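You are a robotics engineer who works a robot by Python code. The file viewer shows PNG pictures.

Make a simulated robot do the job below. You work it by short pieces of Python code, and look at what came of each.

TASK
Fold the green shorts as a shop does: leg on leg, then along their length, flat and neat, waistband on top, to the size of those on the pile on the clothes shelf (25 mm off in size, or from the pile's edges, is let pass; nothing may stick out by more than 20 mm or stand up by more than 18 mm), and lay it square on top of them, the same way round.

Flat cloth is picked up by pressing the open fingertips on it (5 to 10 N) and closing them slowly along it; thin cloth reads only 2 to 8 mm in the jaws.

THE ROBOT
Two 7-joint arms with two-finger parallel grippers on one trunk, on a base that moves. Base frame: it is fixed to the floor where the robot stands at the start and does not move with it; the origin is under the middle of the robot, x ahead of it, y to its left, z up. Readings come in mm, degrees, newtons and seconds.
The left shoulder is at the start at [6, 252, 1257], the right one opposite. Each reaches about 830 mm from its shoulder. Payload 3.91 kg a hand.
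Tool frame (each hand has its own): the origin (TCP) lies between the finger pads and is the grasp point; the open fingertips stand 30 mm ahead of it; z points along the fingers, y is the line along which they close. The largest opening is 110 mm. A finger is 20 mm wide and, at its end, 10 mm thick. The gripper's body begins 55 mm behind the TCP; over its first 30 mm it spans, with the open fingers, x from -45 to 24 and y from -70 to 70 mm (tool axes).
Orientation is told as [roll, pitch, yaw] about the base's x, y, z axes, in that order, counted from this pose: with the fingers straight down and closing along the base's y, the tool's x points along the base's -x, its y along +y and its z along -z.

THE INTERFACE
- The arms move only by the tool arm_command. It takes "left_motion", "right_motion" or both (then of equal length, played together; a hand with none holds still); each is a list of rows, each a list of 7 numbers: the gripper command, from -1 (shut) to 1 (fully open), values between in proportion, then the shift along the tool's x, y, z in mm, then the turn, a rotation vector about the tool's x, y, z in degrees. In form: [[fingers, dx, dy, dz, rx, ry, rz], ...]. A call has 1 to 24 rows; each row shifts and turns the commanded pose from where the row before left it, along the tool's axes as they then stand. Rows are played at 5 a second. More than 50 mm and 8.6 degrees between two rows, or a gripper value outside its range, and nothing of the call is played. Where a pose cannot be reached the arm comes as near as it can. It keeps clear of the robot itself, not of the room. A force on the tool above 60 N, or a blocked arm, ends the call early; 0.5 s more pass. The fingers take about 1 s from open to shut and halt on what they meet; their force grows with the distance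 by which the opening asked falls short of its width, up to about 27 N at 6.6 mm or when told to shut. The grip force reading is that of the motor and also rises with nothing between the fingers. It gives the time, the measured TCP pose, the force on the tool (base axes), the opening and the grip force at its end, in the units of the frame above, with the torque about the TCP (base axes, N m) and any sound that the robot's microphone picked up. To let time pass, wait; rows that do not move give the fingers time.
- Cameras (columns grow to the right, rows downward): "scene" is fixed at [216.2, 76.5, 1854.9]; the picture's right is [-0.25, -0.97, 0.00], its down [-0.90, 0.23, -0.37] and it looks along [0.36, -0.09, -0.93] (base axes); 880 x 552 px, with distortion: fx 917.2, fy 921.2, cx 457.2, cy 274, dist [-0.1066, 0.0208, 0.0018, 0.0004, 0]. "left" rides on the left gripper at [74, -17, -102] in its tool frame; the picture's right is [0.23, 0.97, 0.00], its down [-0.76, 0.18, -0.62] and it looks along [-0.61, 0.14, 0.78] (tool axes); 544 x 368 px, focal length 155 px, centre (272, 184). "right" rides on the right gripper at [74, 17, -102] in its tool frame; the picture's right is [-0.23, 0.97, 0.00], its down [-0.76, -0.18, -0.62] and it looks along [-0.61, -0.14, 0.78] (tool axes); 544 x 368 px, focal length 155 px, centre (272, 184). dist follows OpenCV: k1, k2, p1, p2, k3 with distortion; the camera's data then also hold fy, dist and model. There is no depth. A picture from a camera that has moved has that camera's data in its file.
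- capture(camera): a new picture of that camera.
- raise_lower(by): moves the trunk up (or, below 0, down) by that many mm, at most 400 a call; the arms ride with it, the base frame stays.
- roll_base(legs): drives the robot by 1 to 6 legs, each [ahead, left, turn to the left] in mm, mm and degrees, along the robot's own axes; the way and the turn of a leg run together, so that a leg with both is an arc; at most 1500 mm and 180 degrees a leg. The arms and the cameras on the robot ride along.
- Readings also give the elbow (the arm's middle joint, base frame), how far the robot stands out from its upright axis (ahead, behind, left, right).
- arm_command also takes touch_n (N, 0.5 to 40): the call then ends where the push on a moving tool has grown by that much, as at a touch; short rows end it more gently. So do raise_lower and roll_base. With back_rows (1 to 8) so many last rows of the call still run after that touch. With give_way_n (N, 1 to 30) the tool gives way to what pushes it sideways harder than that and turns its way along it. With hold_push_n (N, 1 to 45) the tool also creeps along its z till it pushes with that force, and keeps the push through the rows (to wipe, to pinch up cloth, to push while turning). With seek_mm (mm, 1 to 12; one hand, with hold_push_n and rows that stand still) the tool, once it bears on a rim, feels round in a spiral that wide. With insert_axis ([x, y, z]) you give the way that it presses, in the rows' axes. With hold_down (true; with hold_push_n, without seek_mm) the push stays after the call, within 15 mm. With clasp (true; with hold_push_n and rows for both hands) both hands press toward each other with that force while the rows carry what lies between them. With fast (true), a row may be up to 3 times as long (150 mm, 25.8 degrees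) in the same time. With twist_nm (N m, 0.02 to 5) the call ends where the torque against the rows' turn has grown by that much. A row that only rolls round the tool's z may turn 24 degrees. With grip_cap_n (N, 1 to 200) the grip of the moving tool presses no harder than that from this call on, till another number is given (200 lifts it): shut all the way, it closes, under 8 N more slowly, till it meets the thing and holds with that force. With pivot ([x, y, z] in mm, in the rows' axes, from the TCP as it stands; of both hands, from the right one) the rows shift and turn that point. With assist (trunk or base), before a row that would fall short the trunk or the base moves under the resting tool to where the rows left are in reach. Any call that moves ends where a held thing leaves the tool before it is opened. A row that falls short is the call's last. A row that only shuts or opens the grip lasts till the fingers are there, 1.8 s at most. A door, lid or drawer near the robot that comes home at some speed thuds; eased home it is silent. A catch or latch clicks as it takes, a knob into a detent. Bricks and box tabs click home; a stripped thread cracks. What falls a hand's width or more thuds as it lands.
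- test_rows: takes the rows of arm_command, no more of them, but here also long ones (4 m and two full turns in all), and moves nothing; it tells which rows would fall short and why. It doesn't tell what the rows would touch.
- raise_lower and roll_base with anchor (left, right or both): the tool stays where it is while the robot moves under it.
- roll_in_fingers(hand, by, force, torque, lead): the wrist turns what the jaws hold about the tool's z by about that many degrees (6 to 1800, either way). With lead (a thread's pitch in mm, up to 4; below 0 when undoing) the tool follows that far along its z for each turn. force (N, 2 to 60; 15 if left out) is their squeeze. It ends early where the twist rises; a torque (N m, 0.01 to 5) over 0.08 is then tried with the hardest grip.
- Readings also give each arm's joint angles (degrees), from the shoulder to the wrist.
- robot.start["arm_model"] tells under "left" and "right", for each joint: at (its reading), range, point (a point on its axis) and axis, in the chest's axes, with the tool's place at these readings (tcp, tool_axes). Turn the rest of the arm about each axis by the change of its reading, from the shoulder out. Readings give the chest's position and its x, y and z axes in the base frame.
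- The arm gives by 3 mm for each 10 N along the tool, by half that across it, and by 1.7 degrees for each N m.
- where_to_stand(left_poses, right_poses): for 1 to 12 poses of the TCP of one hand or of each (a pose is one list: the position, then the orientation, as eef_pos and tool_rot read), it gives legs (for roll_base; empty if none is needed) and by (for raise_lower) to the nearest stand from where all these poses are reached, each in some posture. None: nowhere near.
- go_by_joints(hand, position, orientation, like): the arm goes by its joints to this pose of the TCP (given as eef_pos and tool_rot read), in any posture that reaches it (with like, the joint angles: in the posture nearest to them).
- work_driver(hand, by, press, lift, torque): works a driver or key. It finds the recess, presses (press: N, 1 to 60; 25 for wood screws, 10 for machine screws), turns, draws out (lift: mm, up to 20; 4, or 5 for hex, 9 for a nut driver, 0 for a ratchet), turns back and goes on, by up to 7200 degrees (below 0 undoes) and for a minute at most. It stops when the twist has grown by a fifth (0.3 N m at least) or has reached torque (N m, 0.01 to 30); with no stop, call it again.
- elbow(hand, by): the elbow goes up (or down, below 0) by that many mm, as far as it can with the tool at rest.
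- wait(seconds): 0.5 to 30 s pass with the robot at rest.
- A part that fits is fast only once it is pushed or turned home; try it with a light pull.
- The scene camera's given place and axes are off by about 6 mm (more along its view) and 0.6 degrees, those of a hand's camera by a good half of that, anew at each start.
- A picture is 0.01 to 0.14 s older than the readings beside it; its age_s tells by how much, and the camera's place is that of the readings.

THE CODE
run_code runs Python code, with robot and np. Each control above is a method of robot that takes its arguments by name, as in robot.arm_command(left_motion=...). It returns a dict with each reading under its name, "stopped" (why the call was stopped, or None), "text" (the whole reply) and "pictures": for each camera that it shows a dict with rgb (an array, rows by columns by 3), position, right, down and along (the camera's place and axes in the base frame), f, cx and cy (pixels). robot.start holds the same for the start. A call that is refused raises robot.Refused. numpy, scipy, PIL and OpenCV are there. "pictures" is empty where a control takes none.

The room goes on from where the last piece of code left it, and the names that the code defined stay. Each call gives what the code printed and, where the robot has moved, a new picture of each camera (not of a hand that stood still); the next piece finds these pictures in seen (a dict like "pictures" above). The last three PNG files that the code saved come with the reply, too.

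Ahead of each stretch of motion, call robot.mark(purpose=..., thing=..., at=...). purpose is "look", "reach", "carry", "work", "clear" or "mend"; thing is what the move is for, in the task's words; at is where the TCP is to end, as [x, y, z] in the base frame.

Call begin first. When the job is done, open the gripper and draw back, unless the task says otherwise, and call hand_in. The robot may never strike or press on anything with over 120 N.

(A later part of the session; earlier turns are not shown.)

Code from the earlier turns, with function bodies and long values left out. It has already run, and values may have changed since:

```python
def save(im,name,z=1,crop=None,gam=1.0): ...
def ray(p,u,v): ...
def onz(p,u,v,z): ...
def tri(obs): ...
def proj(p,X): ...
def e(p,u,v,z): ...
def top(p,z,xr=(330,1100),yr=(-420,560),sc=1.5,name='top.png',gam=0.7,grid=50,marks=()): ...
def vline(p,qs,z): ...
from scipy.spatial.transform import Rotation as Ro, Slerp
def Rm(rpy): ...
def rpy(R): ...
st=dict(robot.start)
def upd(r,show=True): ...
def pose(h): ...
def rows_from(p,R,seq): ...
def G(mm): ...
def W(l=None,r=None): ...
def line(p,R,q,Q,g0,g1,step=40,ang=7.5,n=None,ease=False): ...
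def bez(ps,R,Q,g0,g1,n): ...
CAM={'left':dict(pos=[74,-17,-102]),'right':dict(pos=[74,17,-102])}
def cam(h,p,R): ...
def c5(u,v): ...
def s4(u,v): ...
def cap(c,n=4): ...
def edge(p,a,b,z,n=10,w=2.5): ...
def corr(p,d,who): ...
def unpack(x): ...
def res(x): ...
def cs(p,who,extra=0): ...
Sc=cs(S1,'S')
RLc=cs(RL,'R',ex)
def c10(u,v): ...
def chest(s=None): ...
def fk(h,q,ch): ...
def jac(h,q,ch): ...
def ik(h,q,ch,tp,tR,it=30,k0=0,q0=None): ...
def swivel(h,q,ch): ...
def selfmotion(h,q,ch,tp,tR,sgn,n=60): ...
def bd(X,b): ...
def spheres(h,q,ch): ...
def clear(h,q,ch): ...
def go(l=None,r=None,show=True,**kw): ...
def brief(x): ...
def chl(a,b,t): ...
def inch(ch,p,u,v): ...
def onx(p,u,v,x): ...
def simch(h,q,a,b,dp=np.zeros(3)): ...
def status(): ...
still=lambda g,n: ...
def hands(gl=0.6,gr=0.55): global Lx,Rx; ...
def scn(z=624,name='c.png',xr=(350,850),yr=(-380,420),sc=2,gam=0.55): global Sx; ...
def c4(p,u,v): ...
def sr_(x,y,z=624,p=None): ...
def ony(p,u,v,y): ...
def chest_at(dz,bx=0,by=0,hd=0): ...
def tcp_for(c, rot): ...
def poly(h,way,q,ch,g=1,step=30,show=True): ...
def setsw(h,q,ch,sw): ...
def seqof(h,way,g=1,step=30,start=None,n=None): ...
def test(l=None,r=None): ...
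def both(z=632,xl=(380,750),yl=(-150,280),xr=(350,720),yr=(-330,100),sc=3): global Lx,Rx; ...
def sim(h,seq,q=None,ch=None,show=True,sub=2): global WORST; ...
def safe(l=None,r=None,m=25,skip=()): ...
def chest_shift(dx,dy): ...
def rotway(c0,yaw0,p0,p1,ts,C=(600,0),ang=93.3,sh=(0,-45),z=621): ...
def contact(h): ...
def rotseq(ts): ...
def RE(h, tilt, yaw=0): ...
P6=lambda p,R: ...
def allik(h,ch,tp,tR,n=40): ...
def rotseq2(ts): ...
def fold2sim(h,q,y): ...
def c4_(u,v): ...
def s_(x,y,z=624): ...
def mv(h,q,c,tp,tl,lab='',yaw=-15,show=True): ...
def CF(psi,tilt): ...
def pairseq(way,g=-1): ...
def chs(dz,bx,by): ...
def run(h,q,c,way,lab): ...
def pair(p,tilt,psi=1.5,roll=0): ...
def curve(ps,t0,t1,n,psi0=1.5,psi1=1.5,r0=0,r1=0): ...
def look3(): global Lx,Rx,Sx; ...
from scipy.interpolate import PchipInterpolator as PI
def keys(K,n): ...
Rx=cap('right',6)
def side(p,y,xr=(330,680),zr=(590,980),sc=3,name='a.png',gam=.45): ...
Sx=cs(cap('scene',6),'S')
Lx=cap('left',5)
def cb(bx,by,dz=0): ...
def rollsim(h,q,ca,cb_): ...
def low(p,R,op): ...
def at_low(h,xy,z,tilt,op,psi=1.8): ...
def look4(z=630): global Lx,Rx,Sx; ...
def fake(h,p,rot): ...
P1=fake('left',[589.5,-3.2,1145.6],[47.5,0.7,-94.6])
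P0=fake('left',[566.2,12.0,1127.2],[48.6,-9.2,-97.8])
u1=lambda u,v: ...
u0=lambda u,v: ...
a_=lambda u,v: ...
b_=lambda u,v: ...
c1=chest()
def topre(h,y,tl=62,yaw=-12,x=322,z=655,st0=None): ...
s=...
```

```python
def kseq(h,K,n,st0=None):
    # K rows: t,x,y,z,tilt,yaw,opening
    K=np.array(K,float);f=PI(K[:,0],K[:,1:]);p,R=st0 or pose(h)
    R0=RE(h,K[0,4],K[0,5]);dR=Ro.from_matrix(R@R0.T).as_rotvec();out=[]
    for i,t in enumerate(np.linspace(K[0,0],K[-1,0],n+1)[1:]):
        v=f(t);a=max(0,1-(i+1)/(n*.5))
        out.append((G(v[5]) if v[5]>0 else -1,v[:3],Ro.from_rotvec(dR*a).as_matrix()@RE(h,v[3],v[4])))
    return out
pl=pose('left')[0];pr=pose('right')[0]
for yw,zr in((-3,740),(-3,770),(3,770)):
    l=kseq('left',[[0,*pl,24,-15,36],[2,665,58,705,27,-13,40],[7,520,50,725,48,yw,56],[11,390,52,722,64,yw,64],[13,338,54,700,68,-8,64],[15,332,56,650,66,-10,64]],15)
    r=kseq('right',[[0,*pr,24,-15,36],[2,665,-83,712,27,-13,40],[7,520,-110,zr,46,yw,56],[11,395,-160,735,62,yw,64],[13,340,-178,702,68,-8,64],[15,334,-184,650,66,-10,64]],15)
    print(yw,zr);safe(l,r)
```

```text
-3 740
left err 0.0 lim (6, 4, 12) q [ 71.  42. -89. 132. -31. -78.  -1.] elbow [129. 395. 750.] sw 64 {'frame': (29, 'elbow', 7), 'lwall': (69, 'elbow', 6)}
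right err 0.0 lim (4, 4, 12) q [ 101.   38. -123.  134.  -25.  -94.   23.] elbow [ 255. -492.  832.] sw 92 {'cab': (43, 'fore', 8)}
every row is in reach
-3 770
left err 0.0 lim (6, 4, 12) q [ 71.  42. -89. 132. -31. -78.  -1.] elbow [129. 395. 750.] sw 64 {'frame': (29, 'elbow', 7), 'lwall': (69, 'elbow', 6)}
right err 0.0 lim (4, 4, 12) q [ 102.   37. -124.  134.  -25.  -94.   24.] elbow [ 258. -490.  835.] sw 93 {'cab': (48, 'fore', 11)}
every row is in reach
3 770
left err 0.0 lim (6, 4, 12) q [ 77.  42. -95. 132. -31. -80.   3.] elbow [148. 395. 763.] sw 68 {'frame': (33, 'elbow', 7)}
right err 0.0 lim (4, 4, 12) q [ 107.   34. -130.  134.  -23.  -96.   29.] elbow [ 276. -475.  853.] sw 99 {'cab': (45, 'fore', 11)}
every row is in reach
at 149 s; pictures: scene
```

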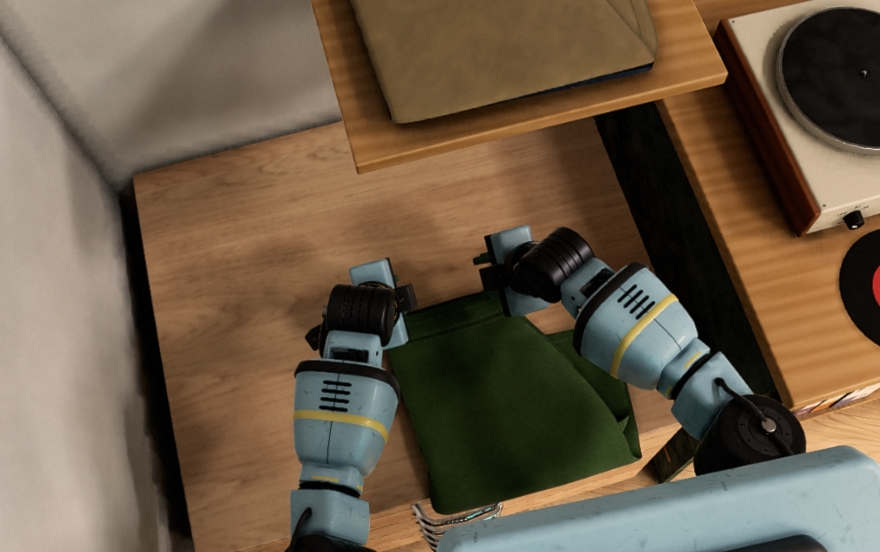

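```python
yw,zr=0,755
l=kseq('left',[[0,*pl,24,-15,36],[2,668,58,705,27,-13,40],[7,520,47,725,48,yw,56],[11,395,50,720,64,yw,64],[13,342,54,698,70,-8,64],[15,334,56,650,68,-10,64]],16)
r=kseq('right',[[0,*pr,24,-15,36],[2,667,-83,712,27,-13,40],[7,520,-110,zr,46,yw,56],[11,400,-160,730,63,yw,64],[13,346,-178,700,71,-8,64],[15,337,-184,650,68,-10,64]],16)
robot.mark(purpose='reach',thing='fold edge of the green shorts',at=[334,56,650])
if safe(l,r):
    go(l,r);status();hands();scn(630,'c.png',xr=(330,730),yr=(-300,160),sc=2.6,gam=.5)
```

```text
left err 0.0 lim (8, 4, 12) q [ 74.  42. -93. 131. -34. -78.   2.] elbow [139. 395. 756.] sw 66 {'frame': (32, 'elbow', 8)}
right err 0.0 lim (6, 4, 13) q [ 104.   36. -127.  133.  -26.  -96.   27.] elbow [ 266. -482.  841.] sw 96 {'cab': (44, 'fore', 11)}
every row is in reach
stopped: None t 152.8
  left [335.0, 56.2, 651.0] [68.1, -3.6, -99.1] F [0.1, 0.0, 0.4] open 62.3 grip 0.2 q [76.6, 42.1, -95.4, 131.5, -32.7, -79.9, 2.9] elbow [148.9, 394.0, 762.0]
  right [337.0, -183.9, 650.2] [-68.4, -3.6, 99.4] F [0.7, -0.2, -0.1] open 63.7 grip 0.0 q [98.8, 38.5, -121.4, 133.0, -28.5, -93.2, 21.8] elbow [248.9, -494.8, 823.9]
  base [-96.6, -70.4, 2.1] chest [-17.9, -64.8, 982.4] [0.7945, 0.0281, -0.6066] out [480.0, 320.0, 520.0, 520.0] trunk [-229.0, 285.0]
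   ["left joints allow a turn about the tool's z of: [220.0, -250.0]", "right joints allow a turn about the tool's z of: [250.0, -220.0]", 'stops so far: 1']
left sw 68 [(76, 'frame', 'elbow'), (123, 'handles', 'body'), (126, 'lwall', 'elbow')]
right sw 90 [(68, 'cab', 'elbow'), (135, 'table', 'body'), (181, 'handles', 'body')]
at 153 s; pictures: scene, right, left, a.png, b.png, c.png
```

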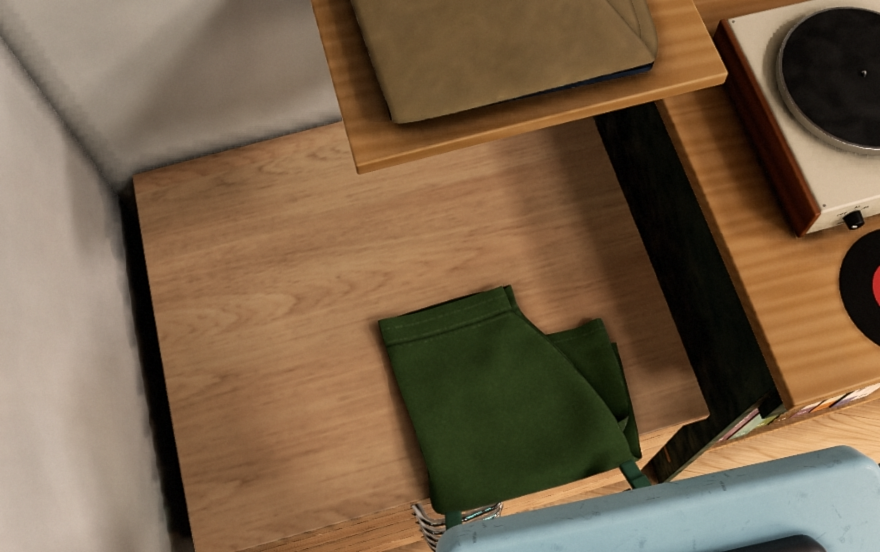

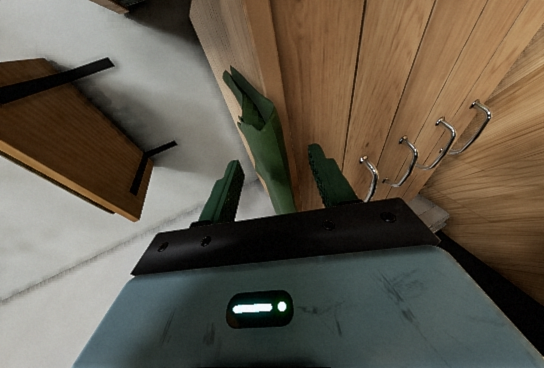

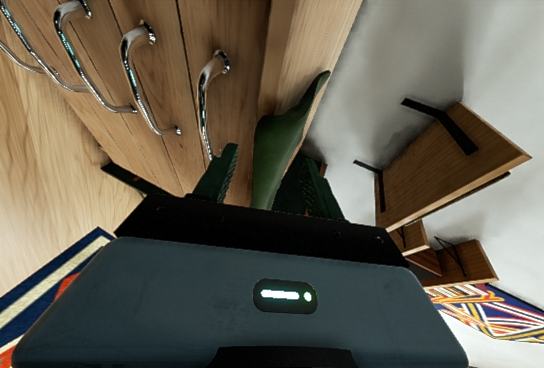

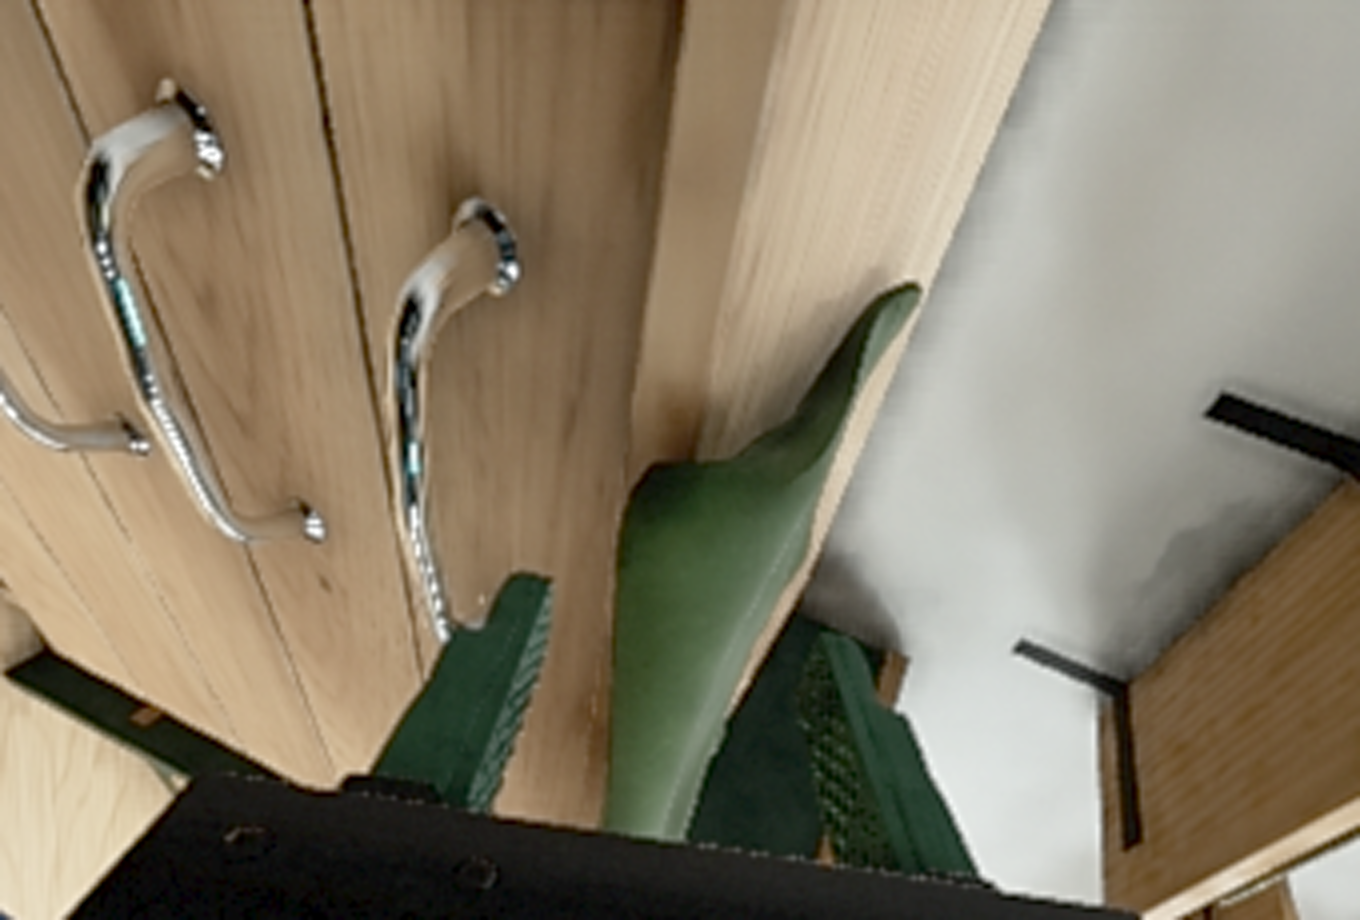

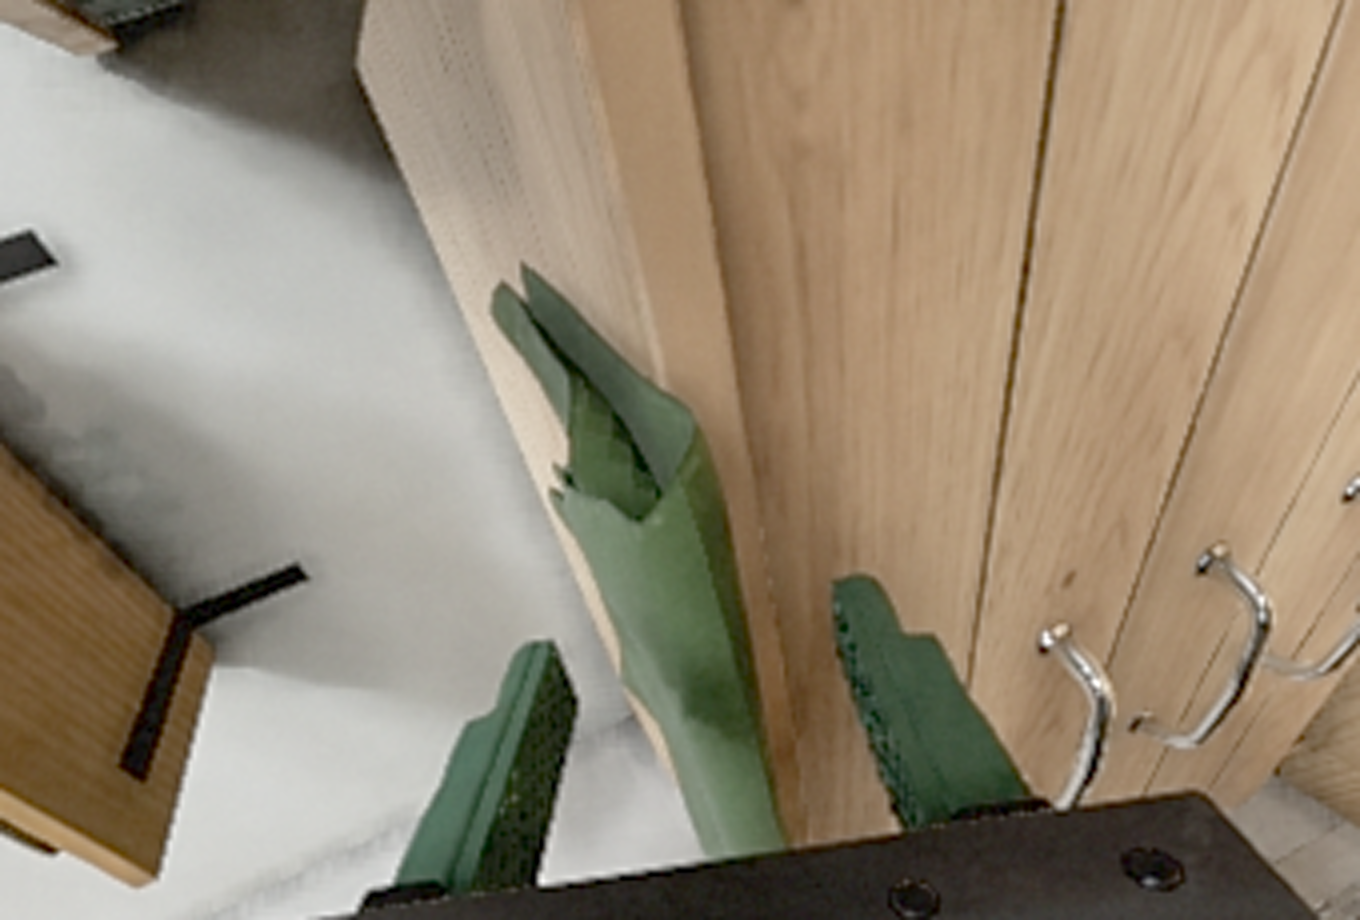

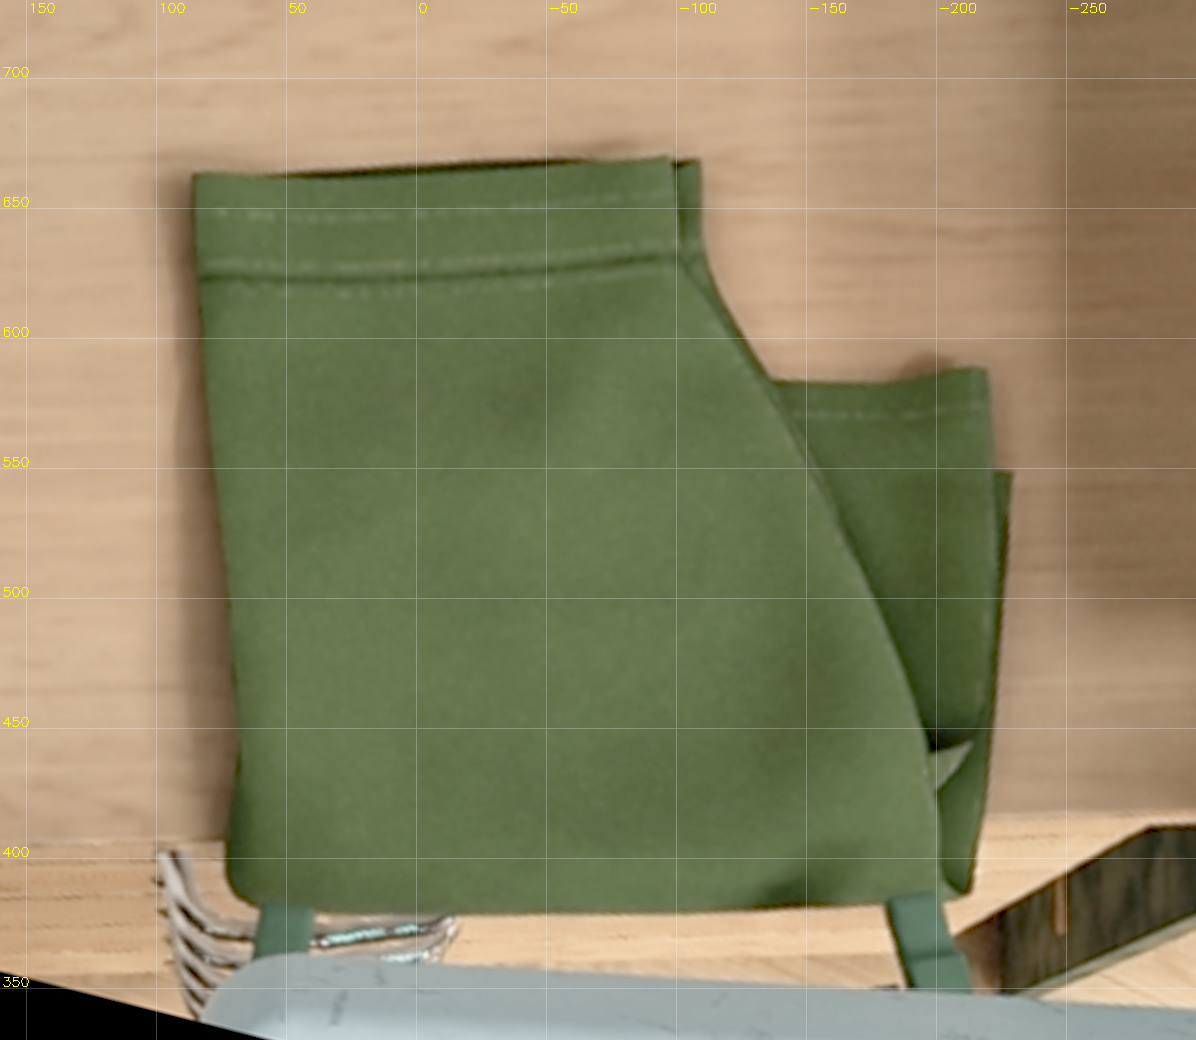

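```python
Lc=cs(Lx,'L');Rc=cs(Rx,'R');print(Lc['position'],Rc['position'])
print('L bottom',[onx(Lc,*c4_(u,v),388).round(0) for u,v in((628,500),(617,580),(611,700),(606,820))])
for X in(400,420,440):print('L top',X,[onx(Lc,*c4_(u,v),X).round(0) for u,v in((822,490),(805,560),(765,630),(725,720),(690,820))])
print('R bottom',[onx(Rc,*c4_(u,v),392).round(0) for u,v in((700,430),(725,520),(748,640),(768,760),(785,840))])
for X in(400,420,440):print('R top',X,[onx(Rc,*c4_(u,v),X).round(0) for u,v in((570,500),(590,570),(620,650),(665,740),(705,850))])
print('R corner',tri([(Rc,*c4_(697,425)),(Sx,*s_(386,-213,630))]),tri([(Rc,*c4_(641,521)),(Sx,*s_(385,-201,630))]))
print('hem corners',tri([(Rc,*c4_(523,264)),(Sx,*s_(549,-229,630))]),tri([(Rc,*c4_(498,285)),(Sx,*s_(588,-219,630))]))
print('waist R',tri([(Rc,*c4_(552,490)),(Sx,*s_(670,-98,630))]),'waist L',tri([(Lc,*c4_(920,286)),(Sx,*s_(663,86,630))]))
side(Lc,68,xr=(350,700),zr=(580,700),sc=4,name='a.png');side(Rc,-205,xr=(350,700),zr=(580,700),sc=4,name='b.png')
```

```text
[245.59166014 148.3024116  671.1483018 ] [ 253.63341307 -275.24520477  668.73190924]
L bottom [array([388.,  65., 609.]), array([388.,  40., 610.]), array([388.,  -8., 615.]), array([388., -79., 622.])]
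L top 400 [array([400.,  82., 655.]), array([400.,  63., 658.]), array([400.,  37., 655.]), array([400.,  -5., 653.]), array([400., -67., 655.])]
L top 420 [array([420.,  74., 653.]), array([420.,  52., 656.]), array([420.,  23., 652.]), array([420., -24., 651.]), array([420., -95., 653.])]
L top 440 [array([440.,  65., 651.]), array([440.,  41., 654.]), array([440.,   8., 650.]), array([440., -44., 649.]), array([ 440., -123.,  651.])]
R bottom [array([ 392., -213.,  619.]), array([ 392., -189.,  617.]), array([ 392., -148.,  617.]), array([392., -87., 619.]), array([392., -27., 618.])]
R top 400 [array([ 400., -207.,  652.]), array([ 400., -187.,  654.]), array([ 400., -159.,  654.]), array([ 400., -115.,  652.]), array([400., -38., 653.])]
R top 420 [array([ 420., -197.,  649.]), array([ 420., -175.,  652.]), array([ 420., -143.,  652.]), array([420., -93., 649.]), array([420.,  -6., 651.])]
R top 440 [array([ 440., -188.,  647.]), array([ 440., -163.,  649.]), array([ 440., -127.,  650.]), array([440., -71., 647.]), array([440.,  26., 649.])]
R corner (array([ 387.6, -215.9,  620.4]), [0.7, 0.7]) (array([ 384.8, -200.5,  639.2]), [1.9, 1.9])
hem corners (array([ 551.5, -229.6,  618.4]), [2.3, 2.3]) (array([ 589.1, -218.9,  625. ]), [1.3, 1.3])
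waist R (array([668.4, -95.3, 630.3]), [2.9, 2.9]) waist L (array([661.3,  87.3, 635.2]), [1.3, 1.3])
at 153 s; pictures: a.png, b.png
```

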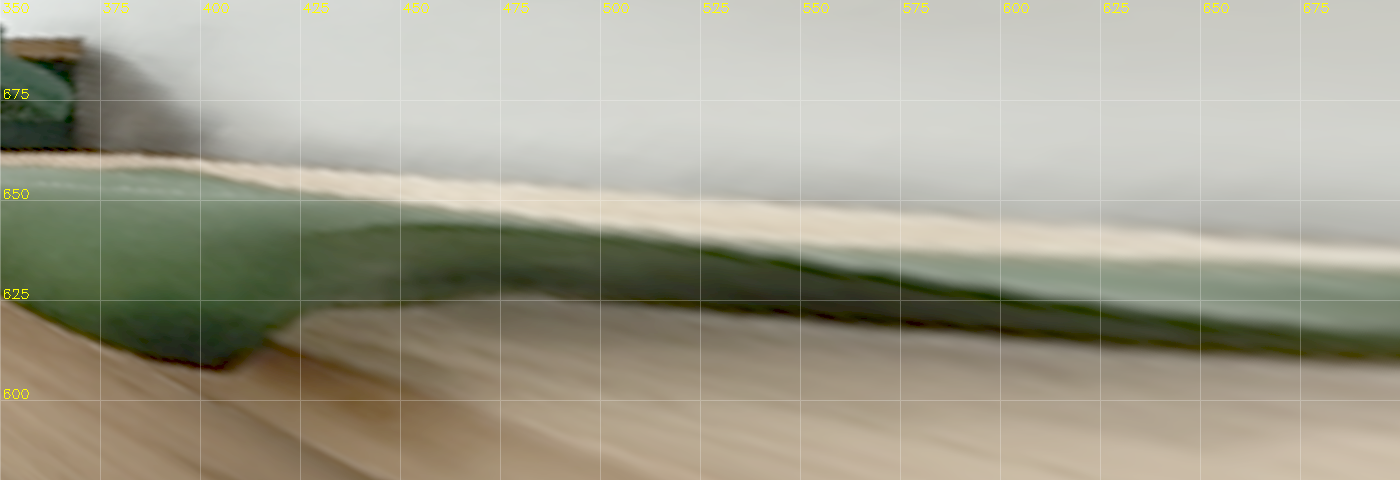

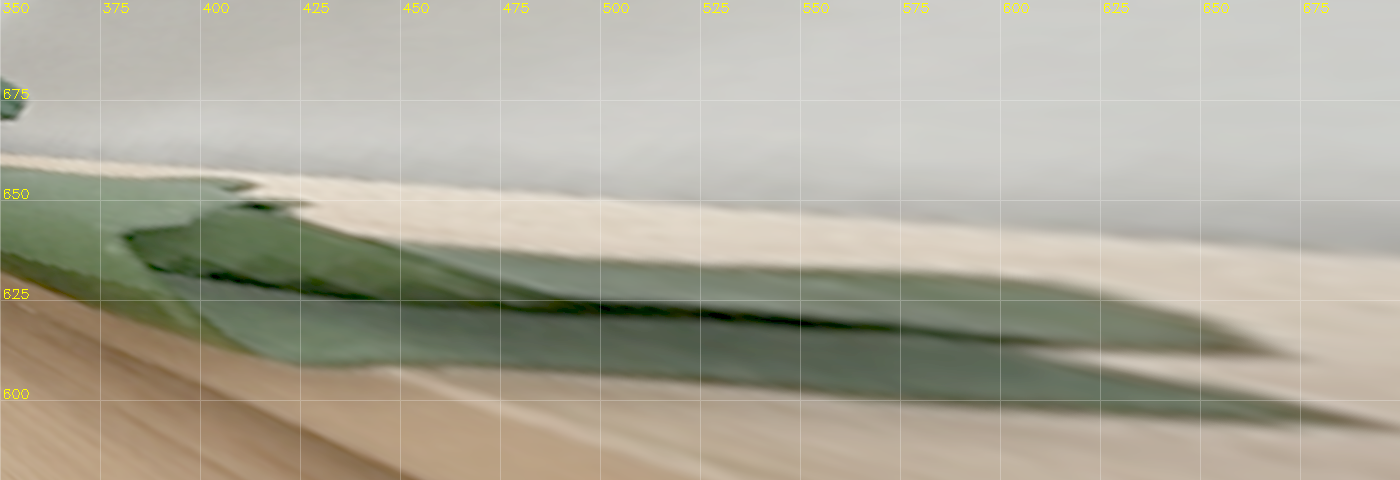

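```python
top(Sc,622,xr=(350,1000),yr=(-350,420),sc=1.7,name='a.png',gam=.5,grid=0)
Sx=cs(cap('scene',8),'S');top(Sx,632,xr=(350,700),yr=(-260,120),sc=3.4,name='b.png',gam=.5,grid=0)
```

```text
at 153 s; pictures: a.png, b.png
```

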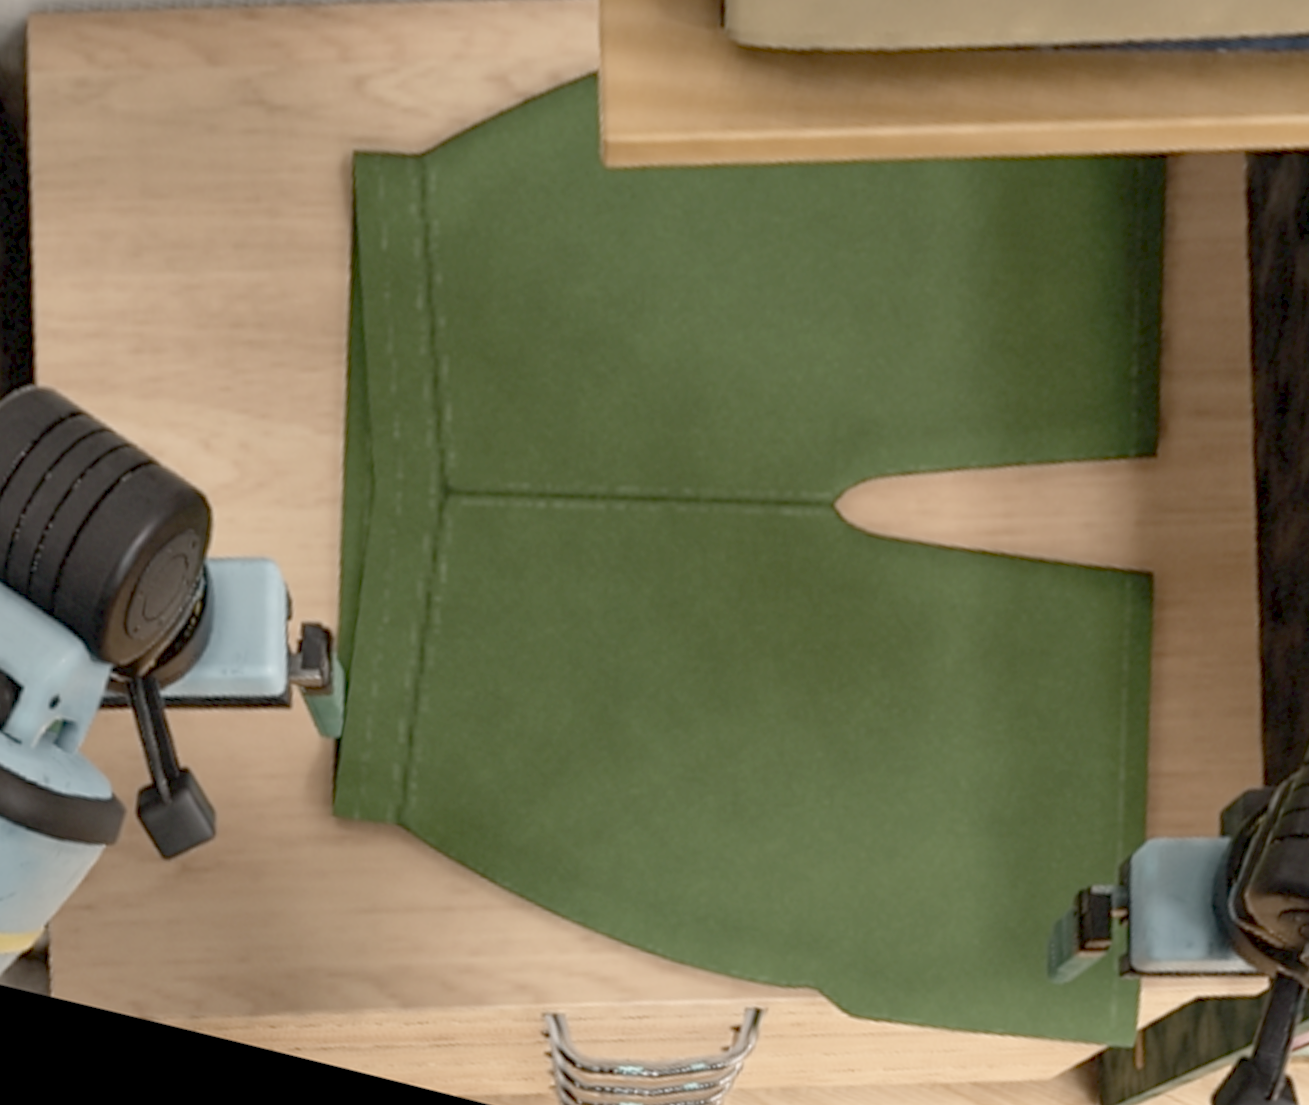

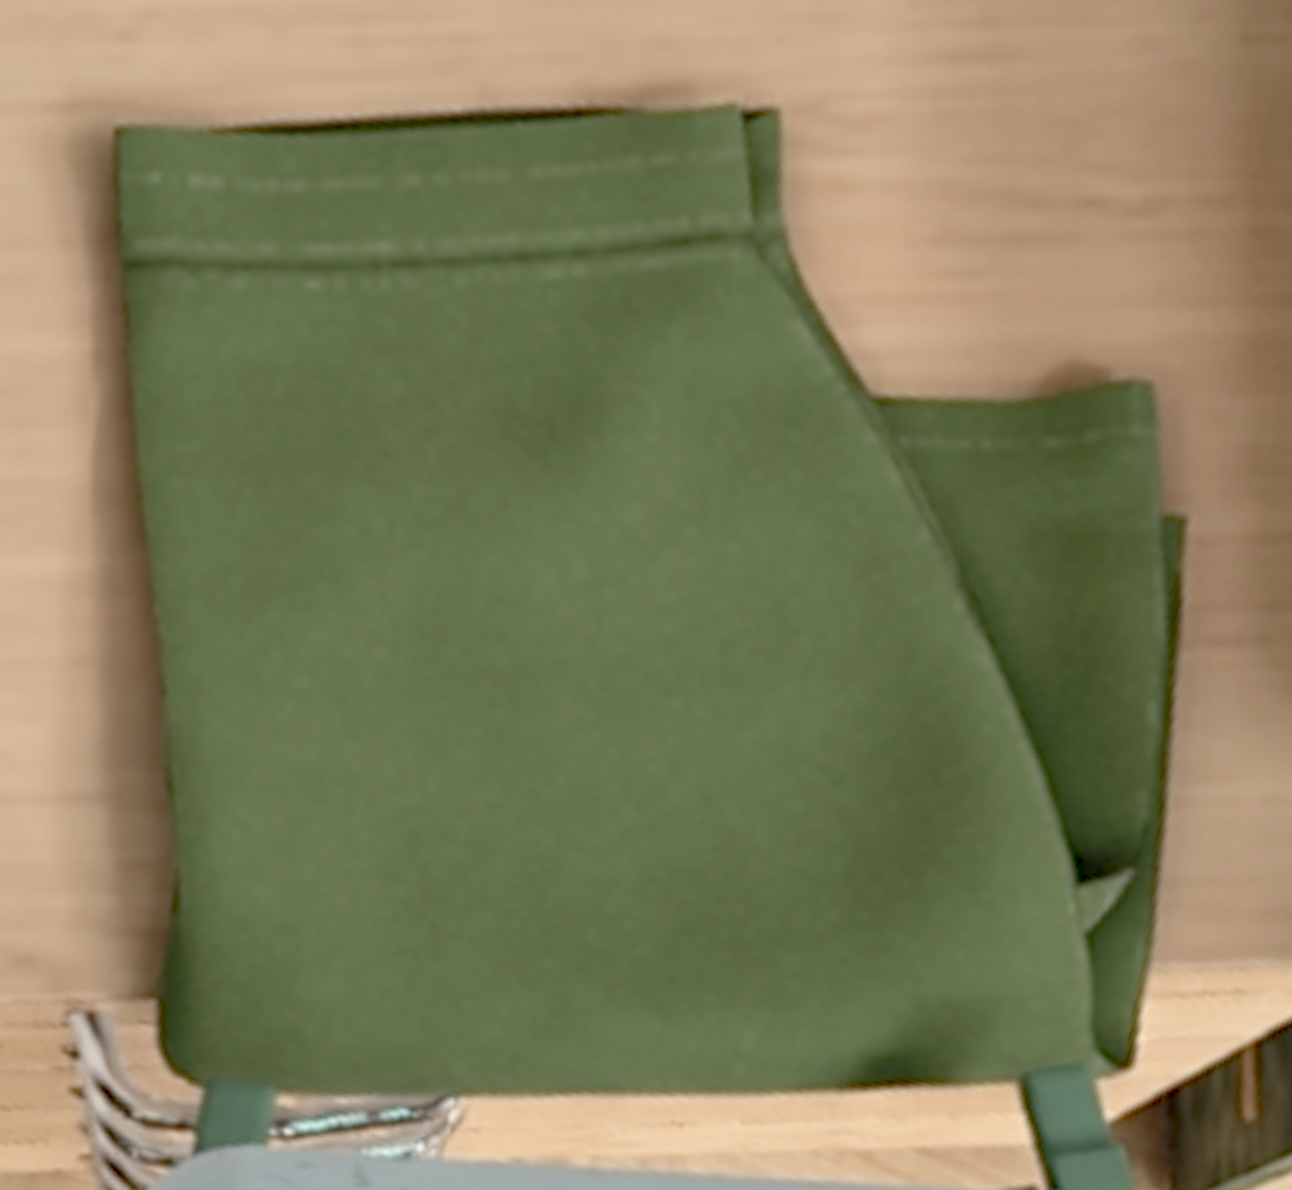

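```python
def chA(dz,bx,by,hd=2.1):
    d=[0,107,240,285,380];x=np.interp(-dz,d,[-14,44.5,70.5,78.5,111]);a=np.interp(-dz,d,[7.9,26.1,35.3,37.3,43])
    Rz=Ro.from_euler('z',hd,degrees=True).as_matrix()
    return Rz@np.array([x,0,1260+dz+(7 if dz<-260 else 0)])+[bx,by,0],Rz@Ro.from_euler('y',a,degrees=True).as_matrix()
for dz in(-50,-80,-107,-140,-180):
    c=chA(dz,72,-110,2)
    out=[]
    for h,y in(('left',8),('right',-222)):
        q0=np.array([70,20,-40,60,0,-30,-30.]);best=None
        for tl in(90,100,105):
            q=q0.copy()
            for x in range(800,980,5):
                q,er=ik(h,q,c,np.array([x,y,1325.]),RE(h,tl,-10),it=60)
                if er>.5 or q[3]<15:break
            out.append((h[0],tl,x-5))
    print(dz,fk('left',q,c)[2][1].round(0),out)
print(st['stands out'])
```

```text
-50 [  96.  143. 1204.] [('l', 90, 905), ('l', 100, 905), ('l', 105, 905), ('r', 90, 920), ('r', 100, 925), ('r', 105, 920)]
-80 [ 112.  144. 1173.] [('l', 90, 910), ('l', 100, 915), ('l', 105, 915), ('r', 90, 930), ('r', 100, 935), ('r', 105, 930)]
-107 [ 126.  144. 1144.] [('l', 90, 920), ('l', 100, 925), ('l', 105, 925), ('r', 90, 935), ('r', 100, 940), ('r', 105, 940)]
-140 [ 132.  144. 1110.] [('l', 90, 915), ('l', 100, 920), ('l', 105, 920), ('r', 90, 930), ('r', 100, 940), ('r', 105, 940)]
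-180 [ 139.  144. 1070.] [('l', 90, 905), ('l', 100, 915), ('l', 105, 915), ('r', 90, 920), ('r', 100, 930), ('r', 105, 935)]
[480.0, 320.0, 520.0, 520.0]
at 153 s; pictures: none, as the robot has not moved
```

```python
l=kseq('left',[[0,*pose('left')[0],68,-10,62],[2,348,57,645,66,-10,78],[5,377,58,644,64,-10,78]],5)
r=kseq('right',[[0,*pose('right')[0],68,-10,64],[2,351,-182,646,66,-10,76],[5,381,-179,645,64,-10,76]],5)
for h,s in(('left',l),('right',r)):
    g,p,R=s[-1]
    for y in(-1,1): print(h,[(p+R@[x,y*(55*(g+1)/2+d),30]).round(0) for x in(-10,10) for d in (0,10)])
robot.mark(purpose='reach',thing='fold edge of the green shorts',at=[377,58,641])
if safe(l,r):
    go(l,r);hands();scn(630,'c.png',xr=(330,730),yr=(-300,160),sc=2.6,gam=.5)
```

```text
left [array([385.,  43., 597.]), array([381.,  43., 588.]), array([388.,  63., 595.]), array([384.,  63., 586.])]
left [array([419.,  43., 667.]), array([423.,  43., 676.]), array([422.,  63., 665.]), array([427.,  63., 674.])]
right [array([ 423., -164.,  667.]), array([ 427., -164.,  676.]), array([ 426., -184.,  665.]), array([ 430., -184.,  674.])]
right [array([ 389., -164.,  599.]), array([ 385., -164.,  590.]), array([ 392., -184.,  597.]), array([ 388., -184.,  588.])]
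left err 0.0 lim (13, 4, 0) q [ 81.  42. -92. 126. -23. -74.   3.] elbow [166. 393. 775.] sw 73 {'frame': (59, 'elbow', 4)}
right err 0.0 lim (12, 4, 0) q [ 103.   39. -117.  128.  -19.  -84.   22.] elbow [ 259. -495.  843.] sw 94 {'cab': (58, 'fore', 4)}
every row is in reach
stopped: None t 154.2
  left [378.0, 57.9, 643.8] [64.4, -4.6, -99.2] F [0.2, -0.1, 0.3] open 78.4 grip 0.0 q [80.2, 41.7, -91.5, 126.3, -22.7, -73.3, 2.4] elbow [164.0, 393.2, 773.1]
  right [381.4, -179.0, 645.1] [-64.3, -4.4, 99.0] F [0.7, -0.3, -0.1] open 75.9 grip 0.2 q [102.8, 38.7, -117.4, 128.0, -18.5, -84.3, 22.4] elbow [259.0, -495.1, 843.1]
  base [-96.6, -70.4, 2.1] chest [-17.9, -64.7, 982.5] [0.7946, 0.0281, -0.6065] out [530.0, 320.0, 520.0, 510.0] trunk [-229.0, 285.0]
   ["left joints allow a turn about the tool's z of: [220.0, -260.0]", "right joints allow a turn about the tool's z of: [250.0, -220.0]", 'stops so far: 1']
at 154 s; pictures: scene, right, left, a.png, b.png, c.png
```

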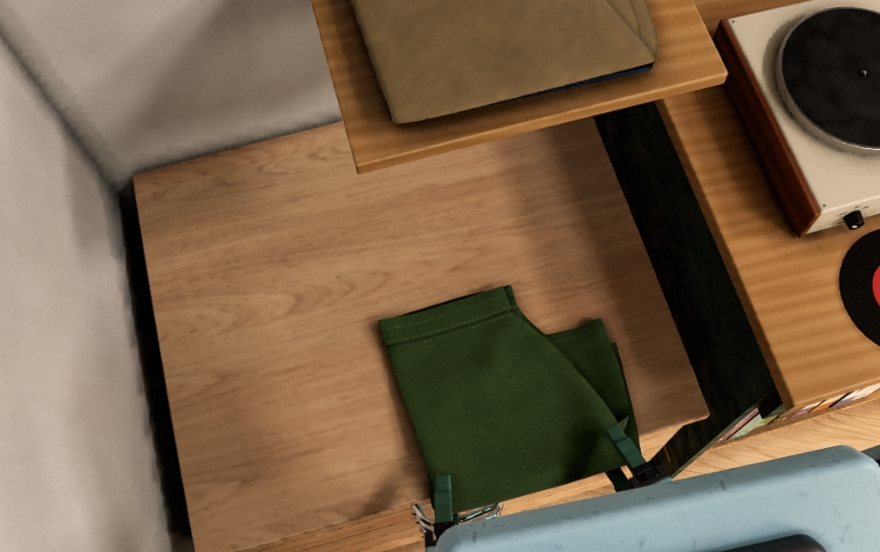

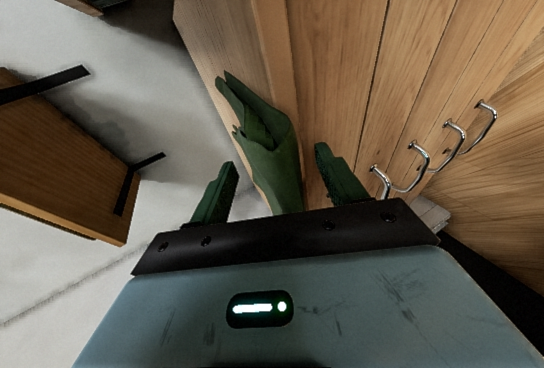

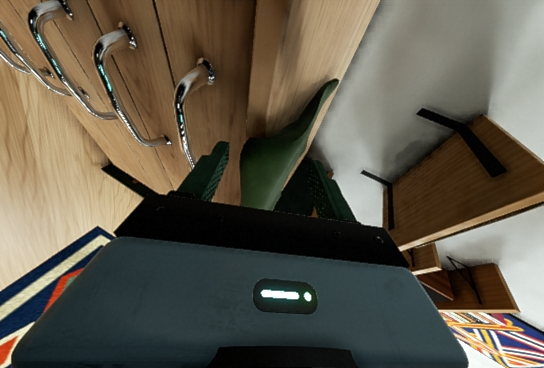

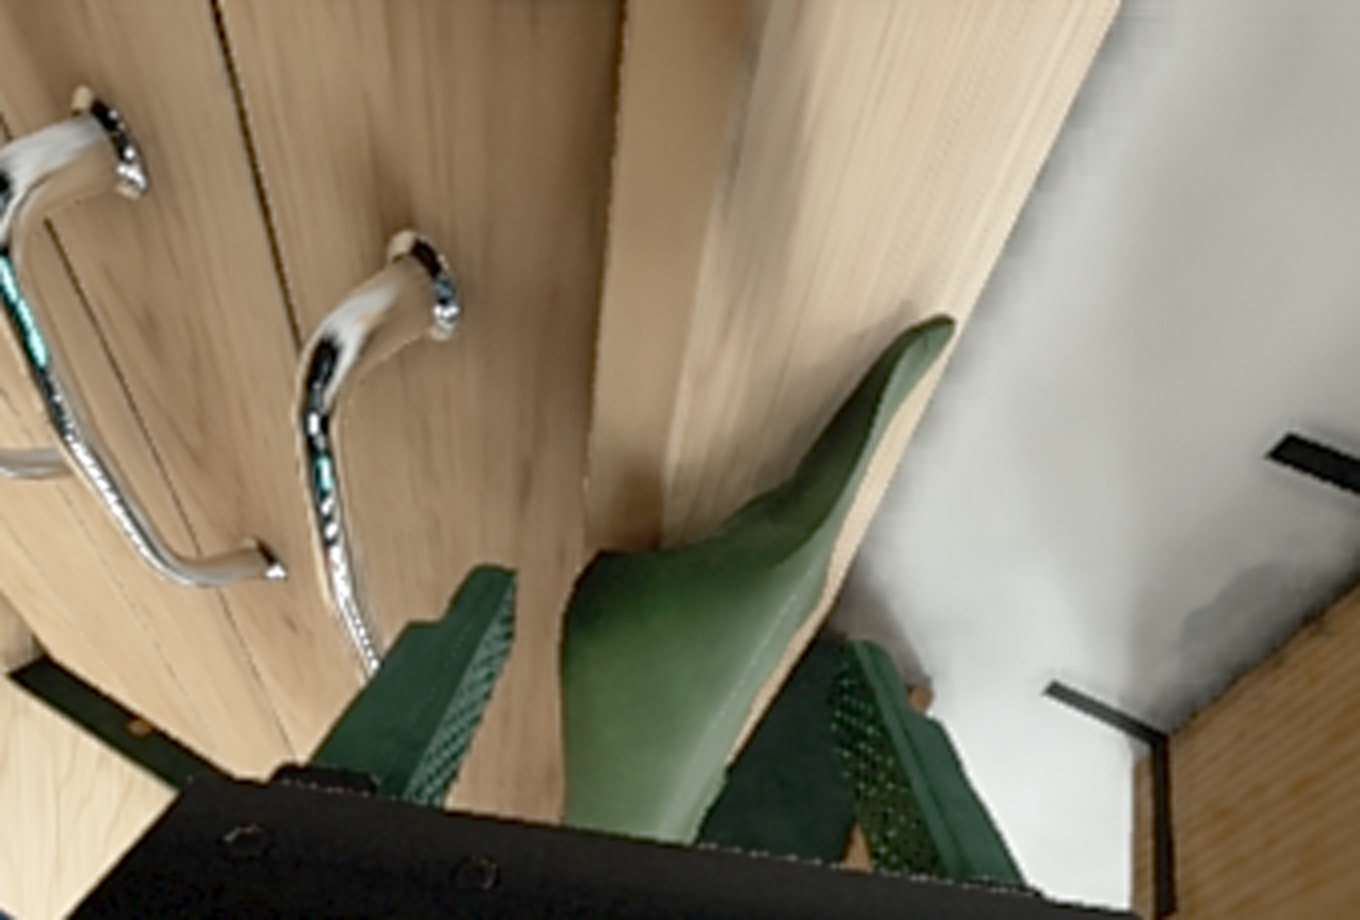

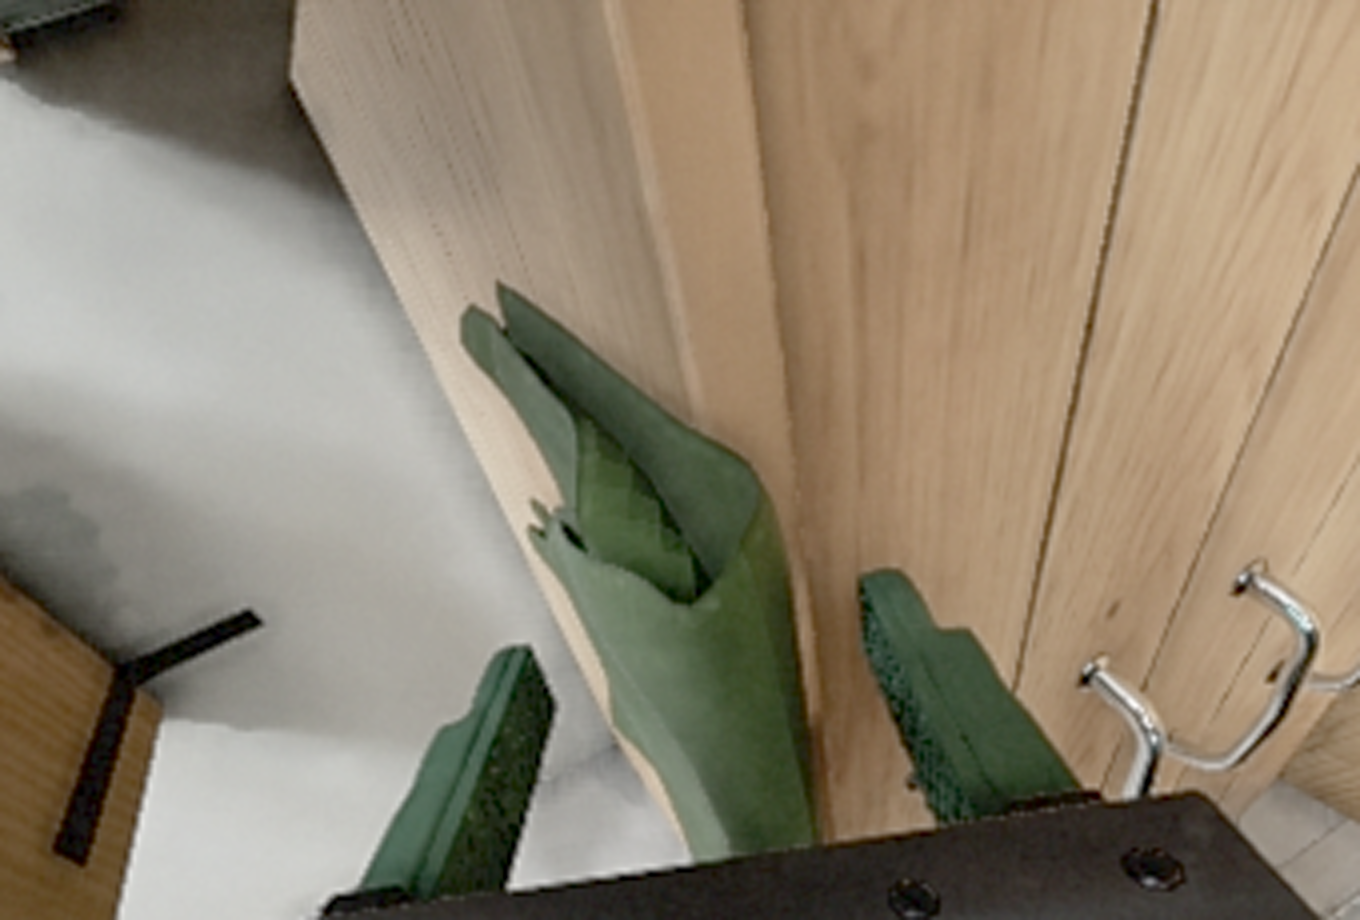

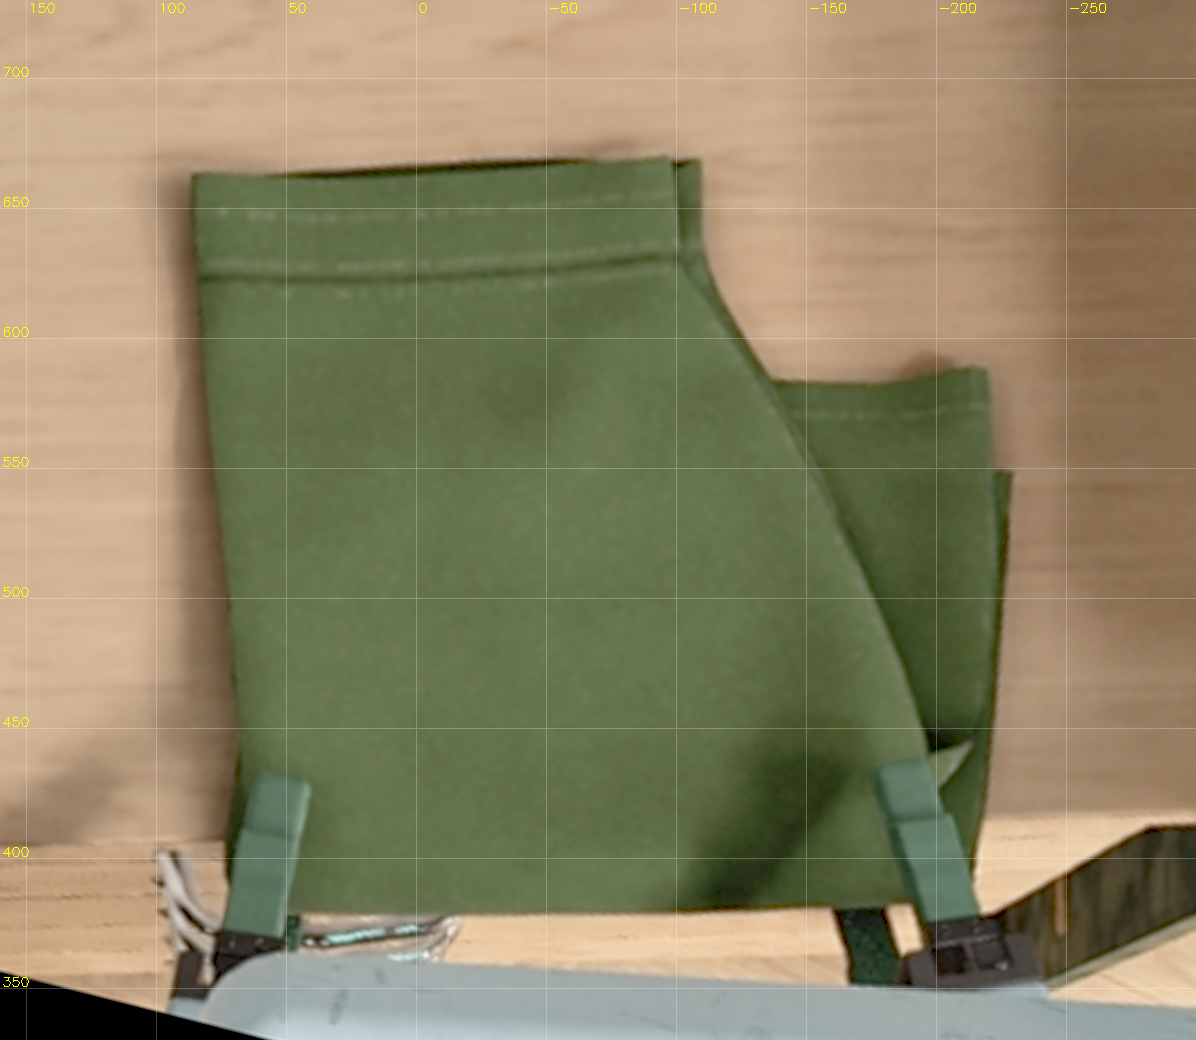

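```python
pl,Rl=pose('left');pr,Rr=pose('right')
def cl(p,R,dz): return [(G(60),p+[2,0,0],R),(G(42),p+[4,0,dz*.3],R),(G(26),p+[5.5,0,dz*.7],R),(G(12),p+[6,0,dz],R),(-1,p+[6,0,dz],R),(-1,p+[6,0,dz],R)]
robot.mark(purpose='reach',thing='fold edge of the green shorts',at=[384,58,648])
go(cl(pl,Rl,4),cl(pr,Rr,3));hands();scn(630,'c.png',xr=(330,730),yr=(-300,160),sc=2.6,gam=.5)
```

```text
stopped: None t 156.0
  left [383.4, 57.2, 648.1] [64.5, -4.6, -99.3] F [0.0, -0.5, 0.6] open 11.5 grip 27.4 q [80.9, 41.6, -90.8, 126.1, -21.6, -72.9, 1.9] elbow [166.9, 392.9, 775.1]
  right [386.7, -179.1, 648.2] [-64.3, -4.5, 99.1] F [0.8, 0.4, 0.0] open 8.0 grip 21.6 q [103.3, 39.0, -116.8, 127.7, -17.8, -83.4, 22.1] elbow [258.8, -495.9, 845.9]
  base [-96.6, -70.4, 2.1] chest [-18.0, -64.8, 982.5] [0.7946, 0.0281, -0.6065] out [520.0, 320.0, 520.0, 520.0] trunk [-229.0, 285.0]
   ["left joints allow a turn about the tool's z of: [220.0, -260.0]", "right joints allow a turn about the tool's z of: [250.0, -220.0]", 'stops so far: 1']
at 156 s; pictures: scene, right, left, a.png, b.png, c.png
```

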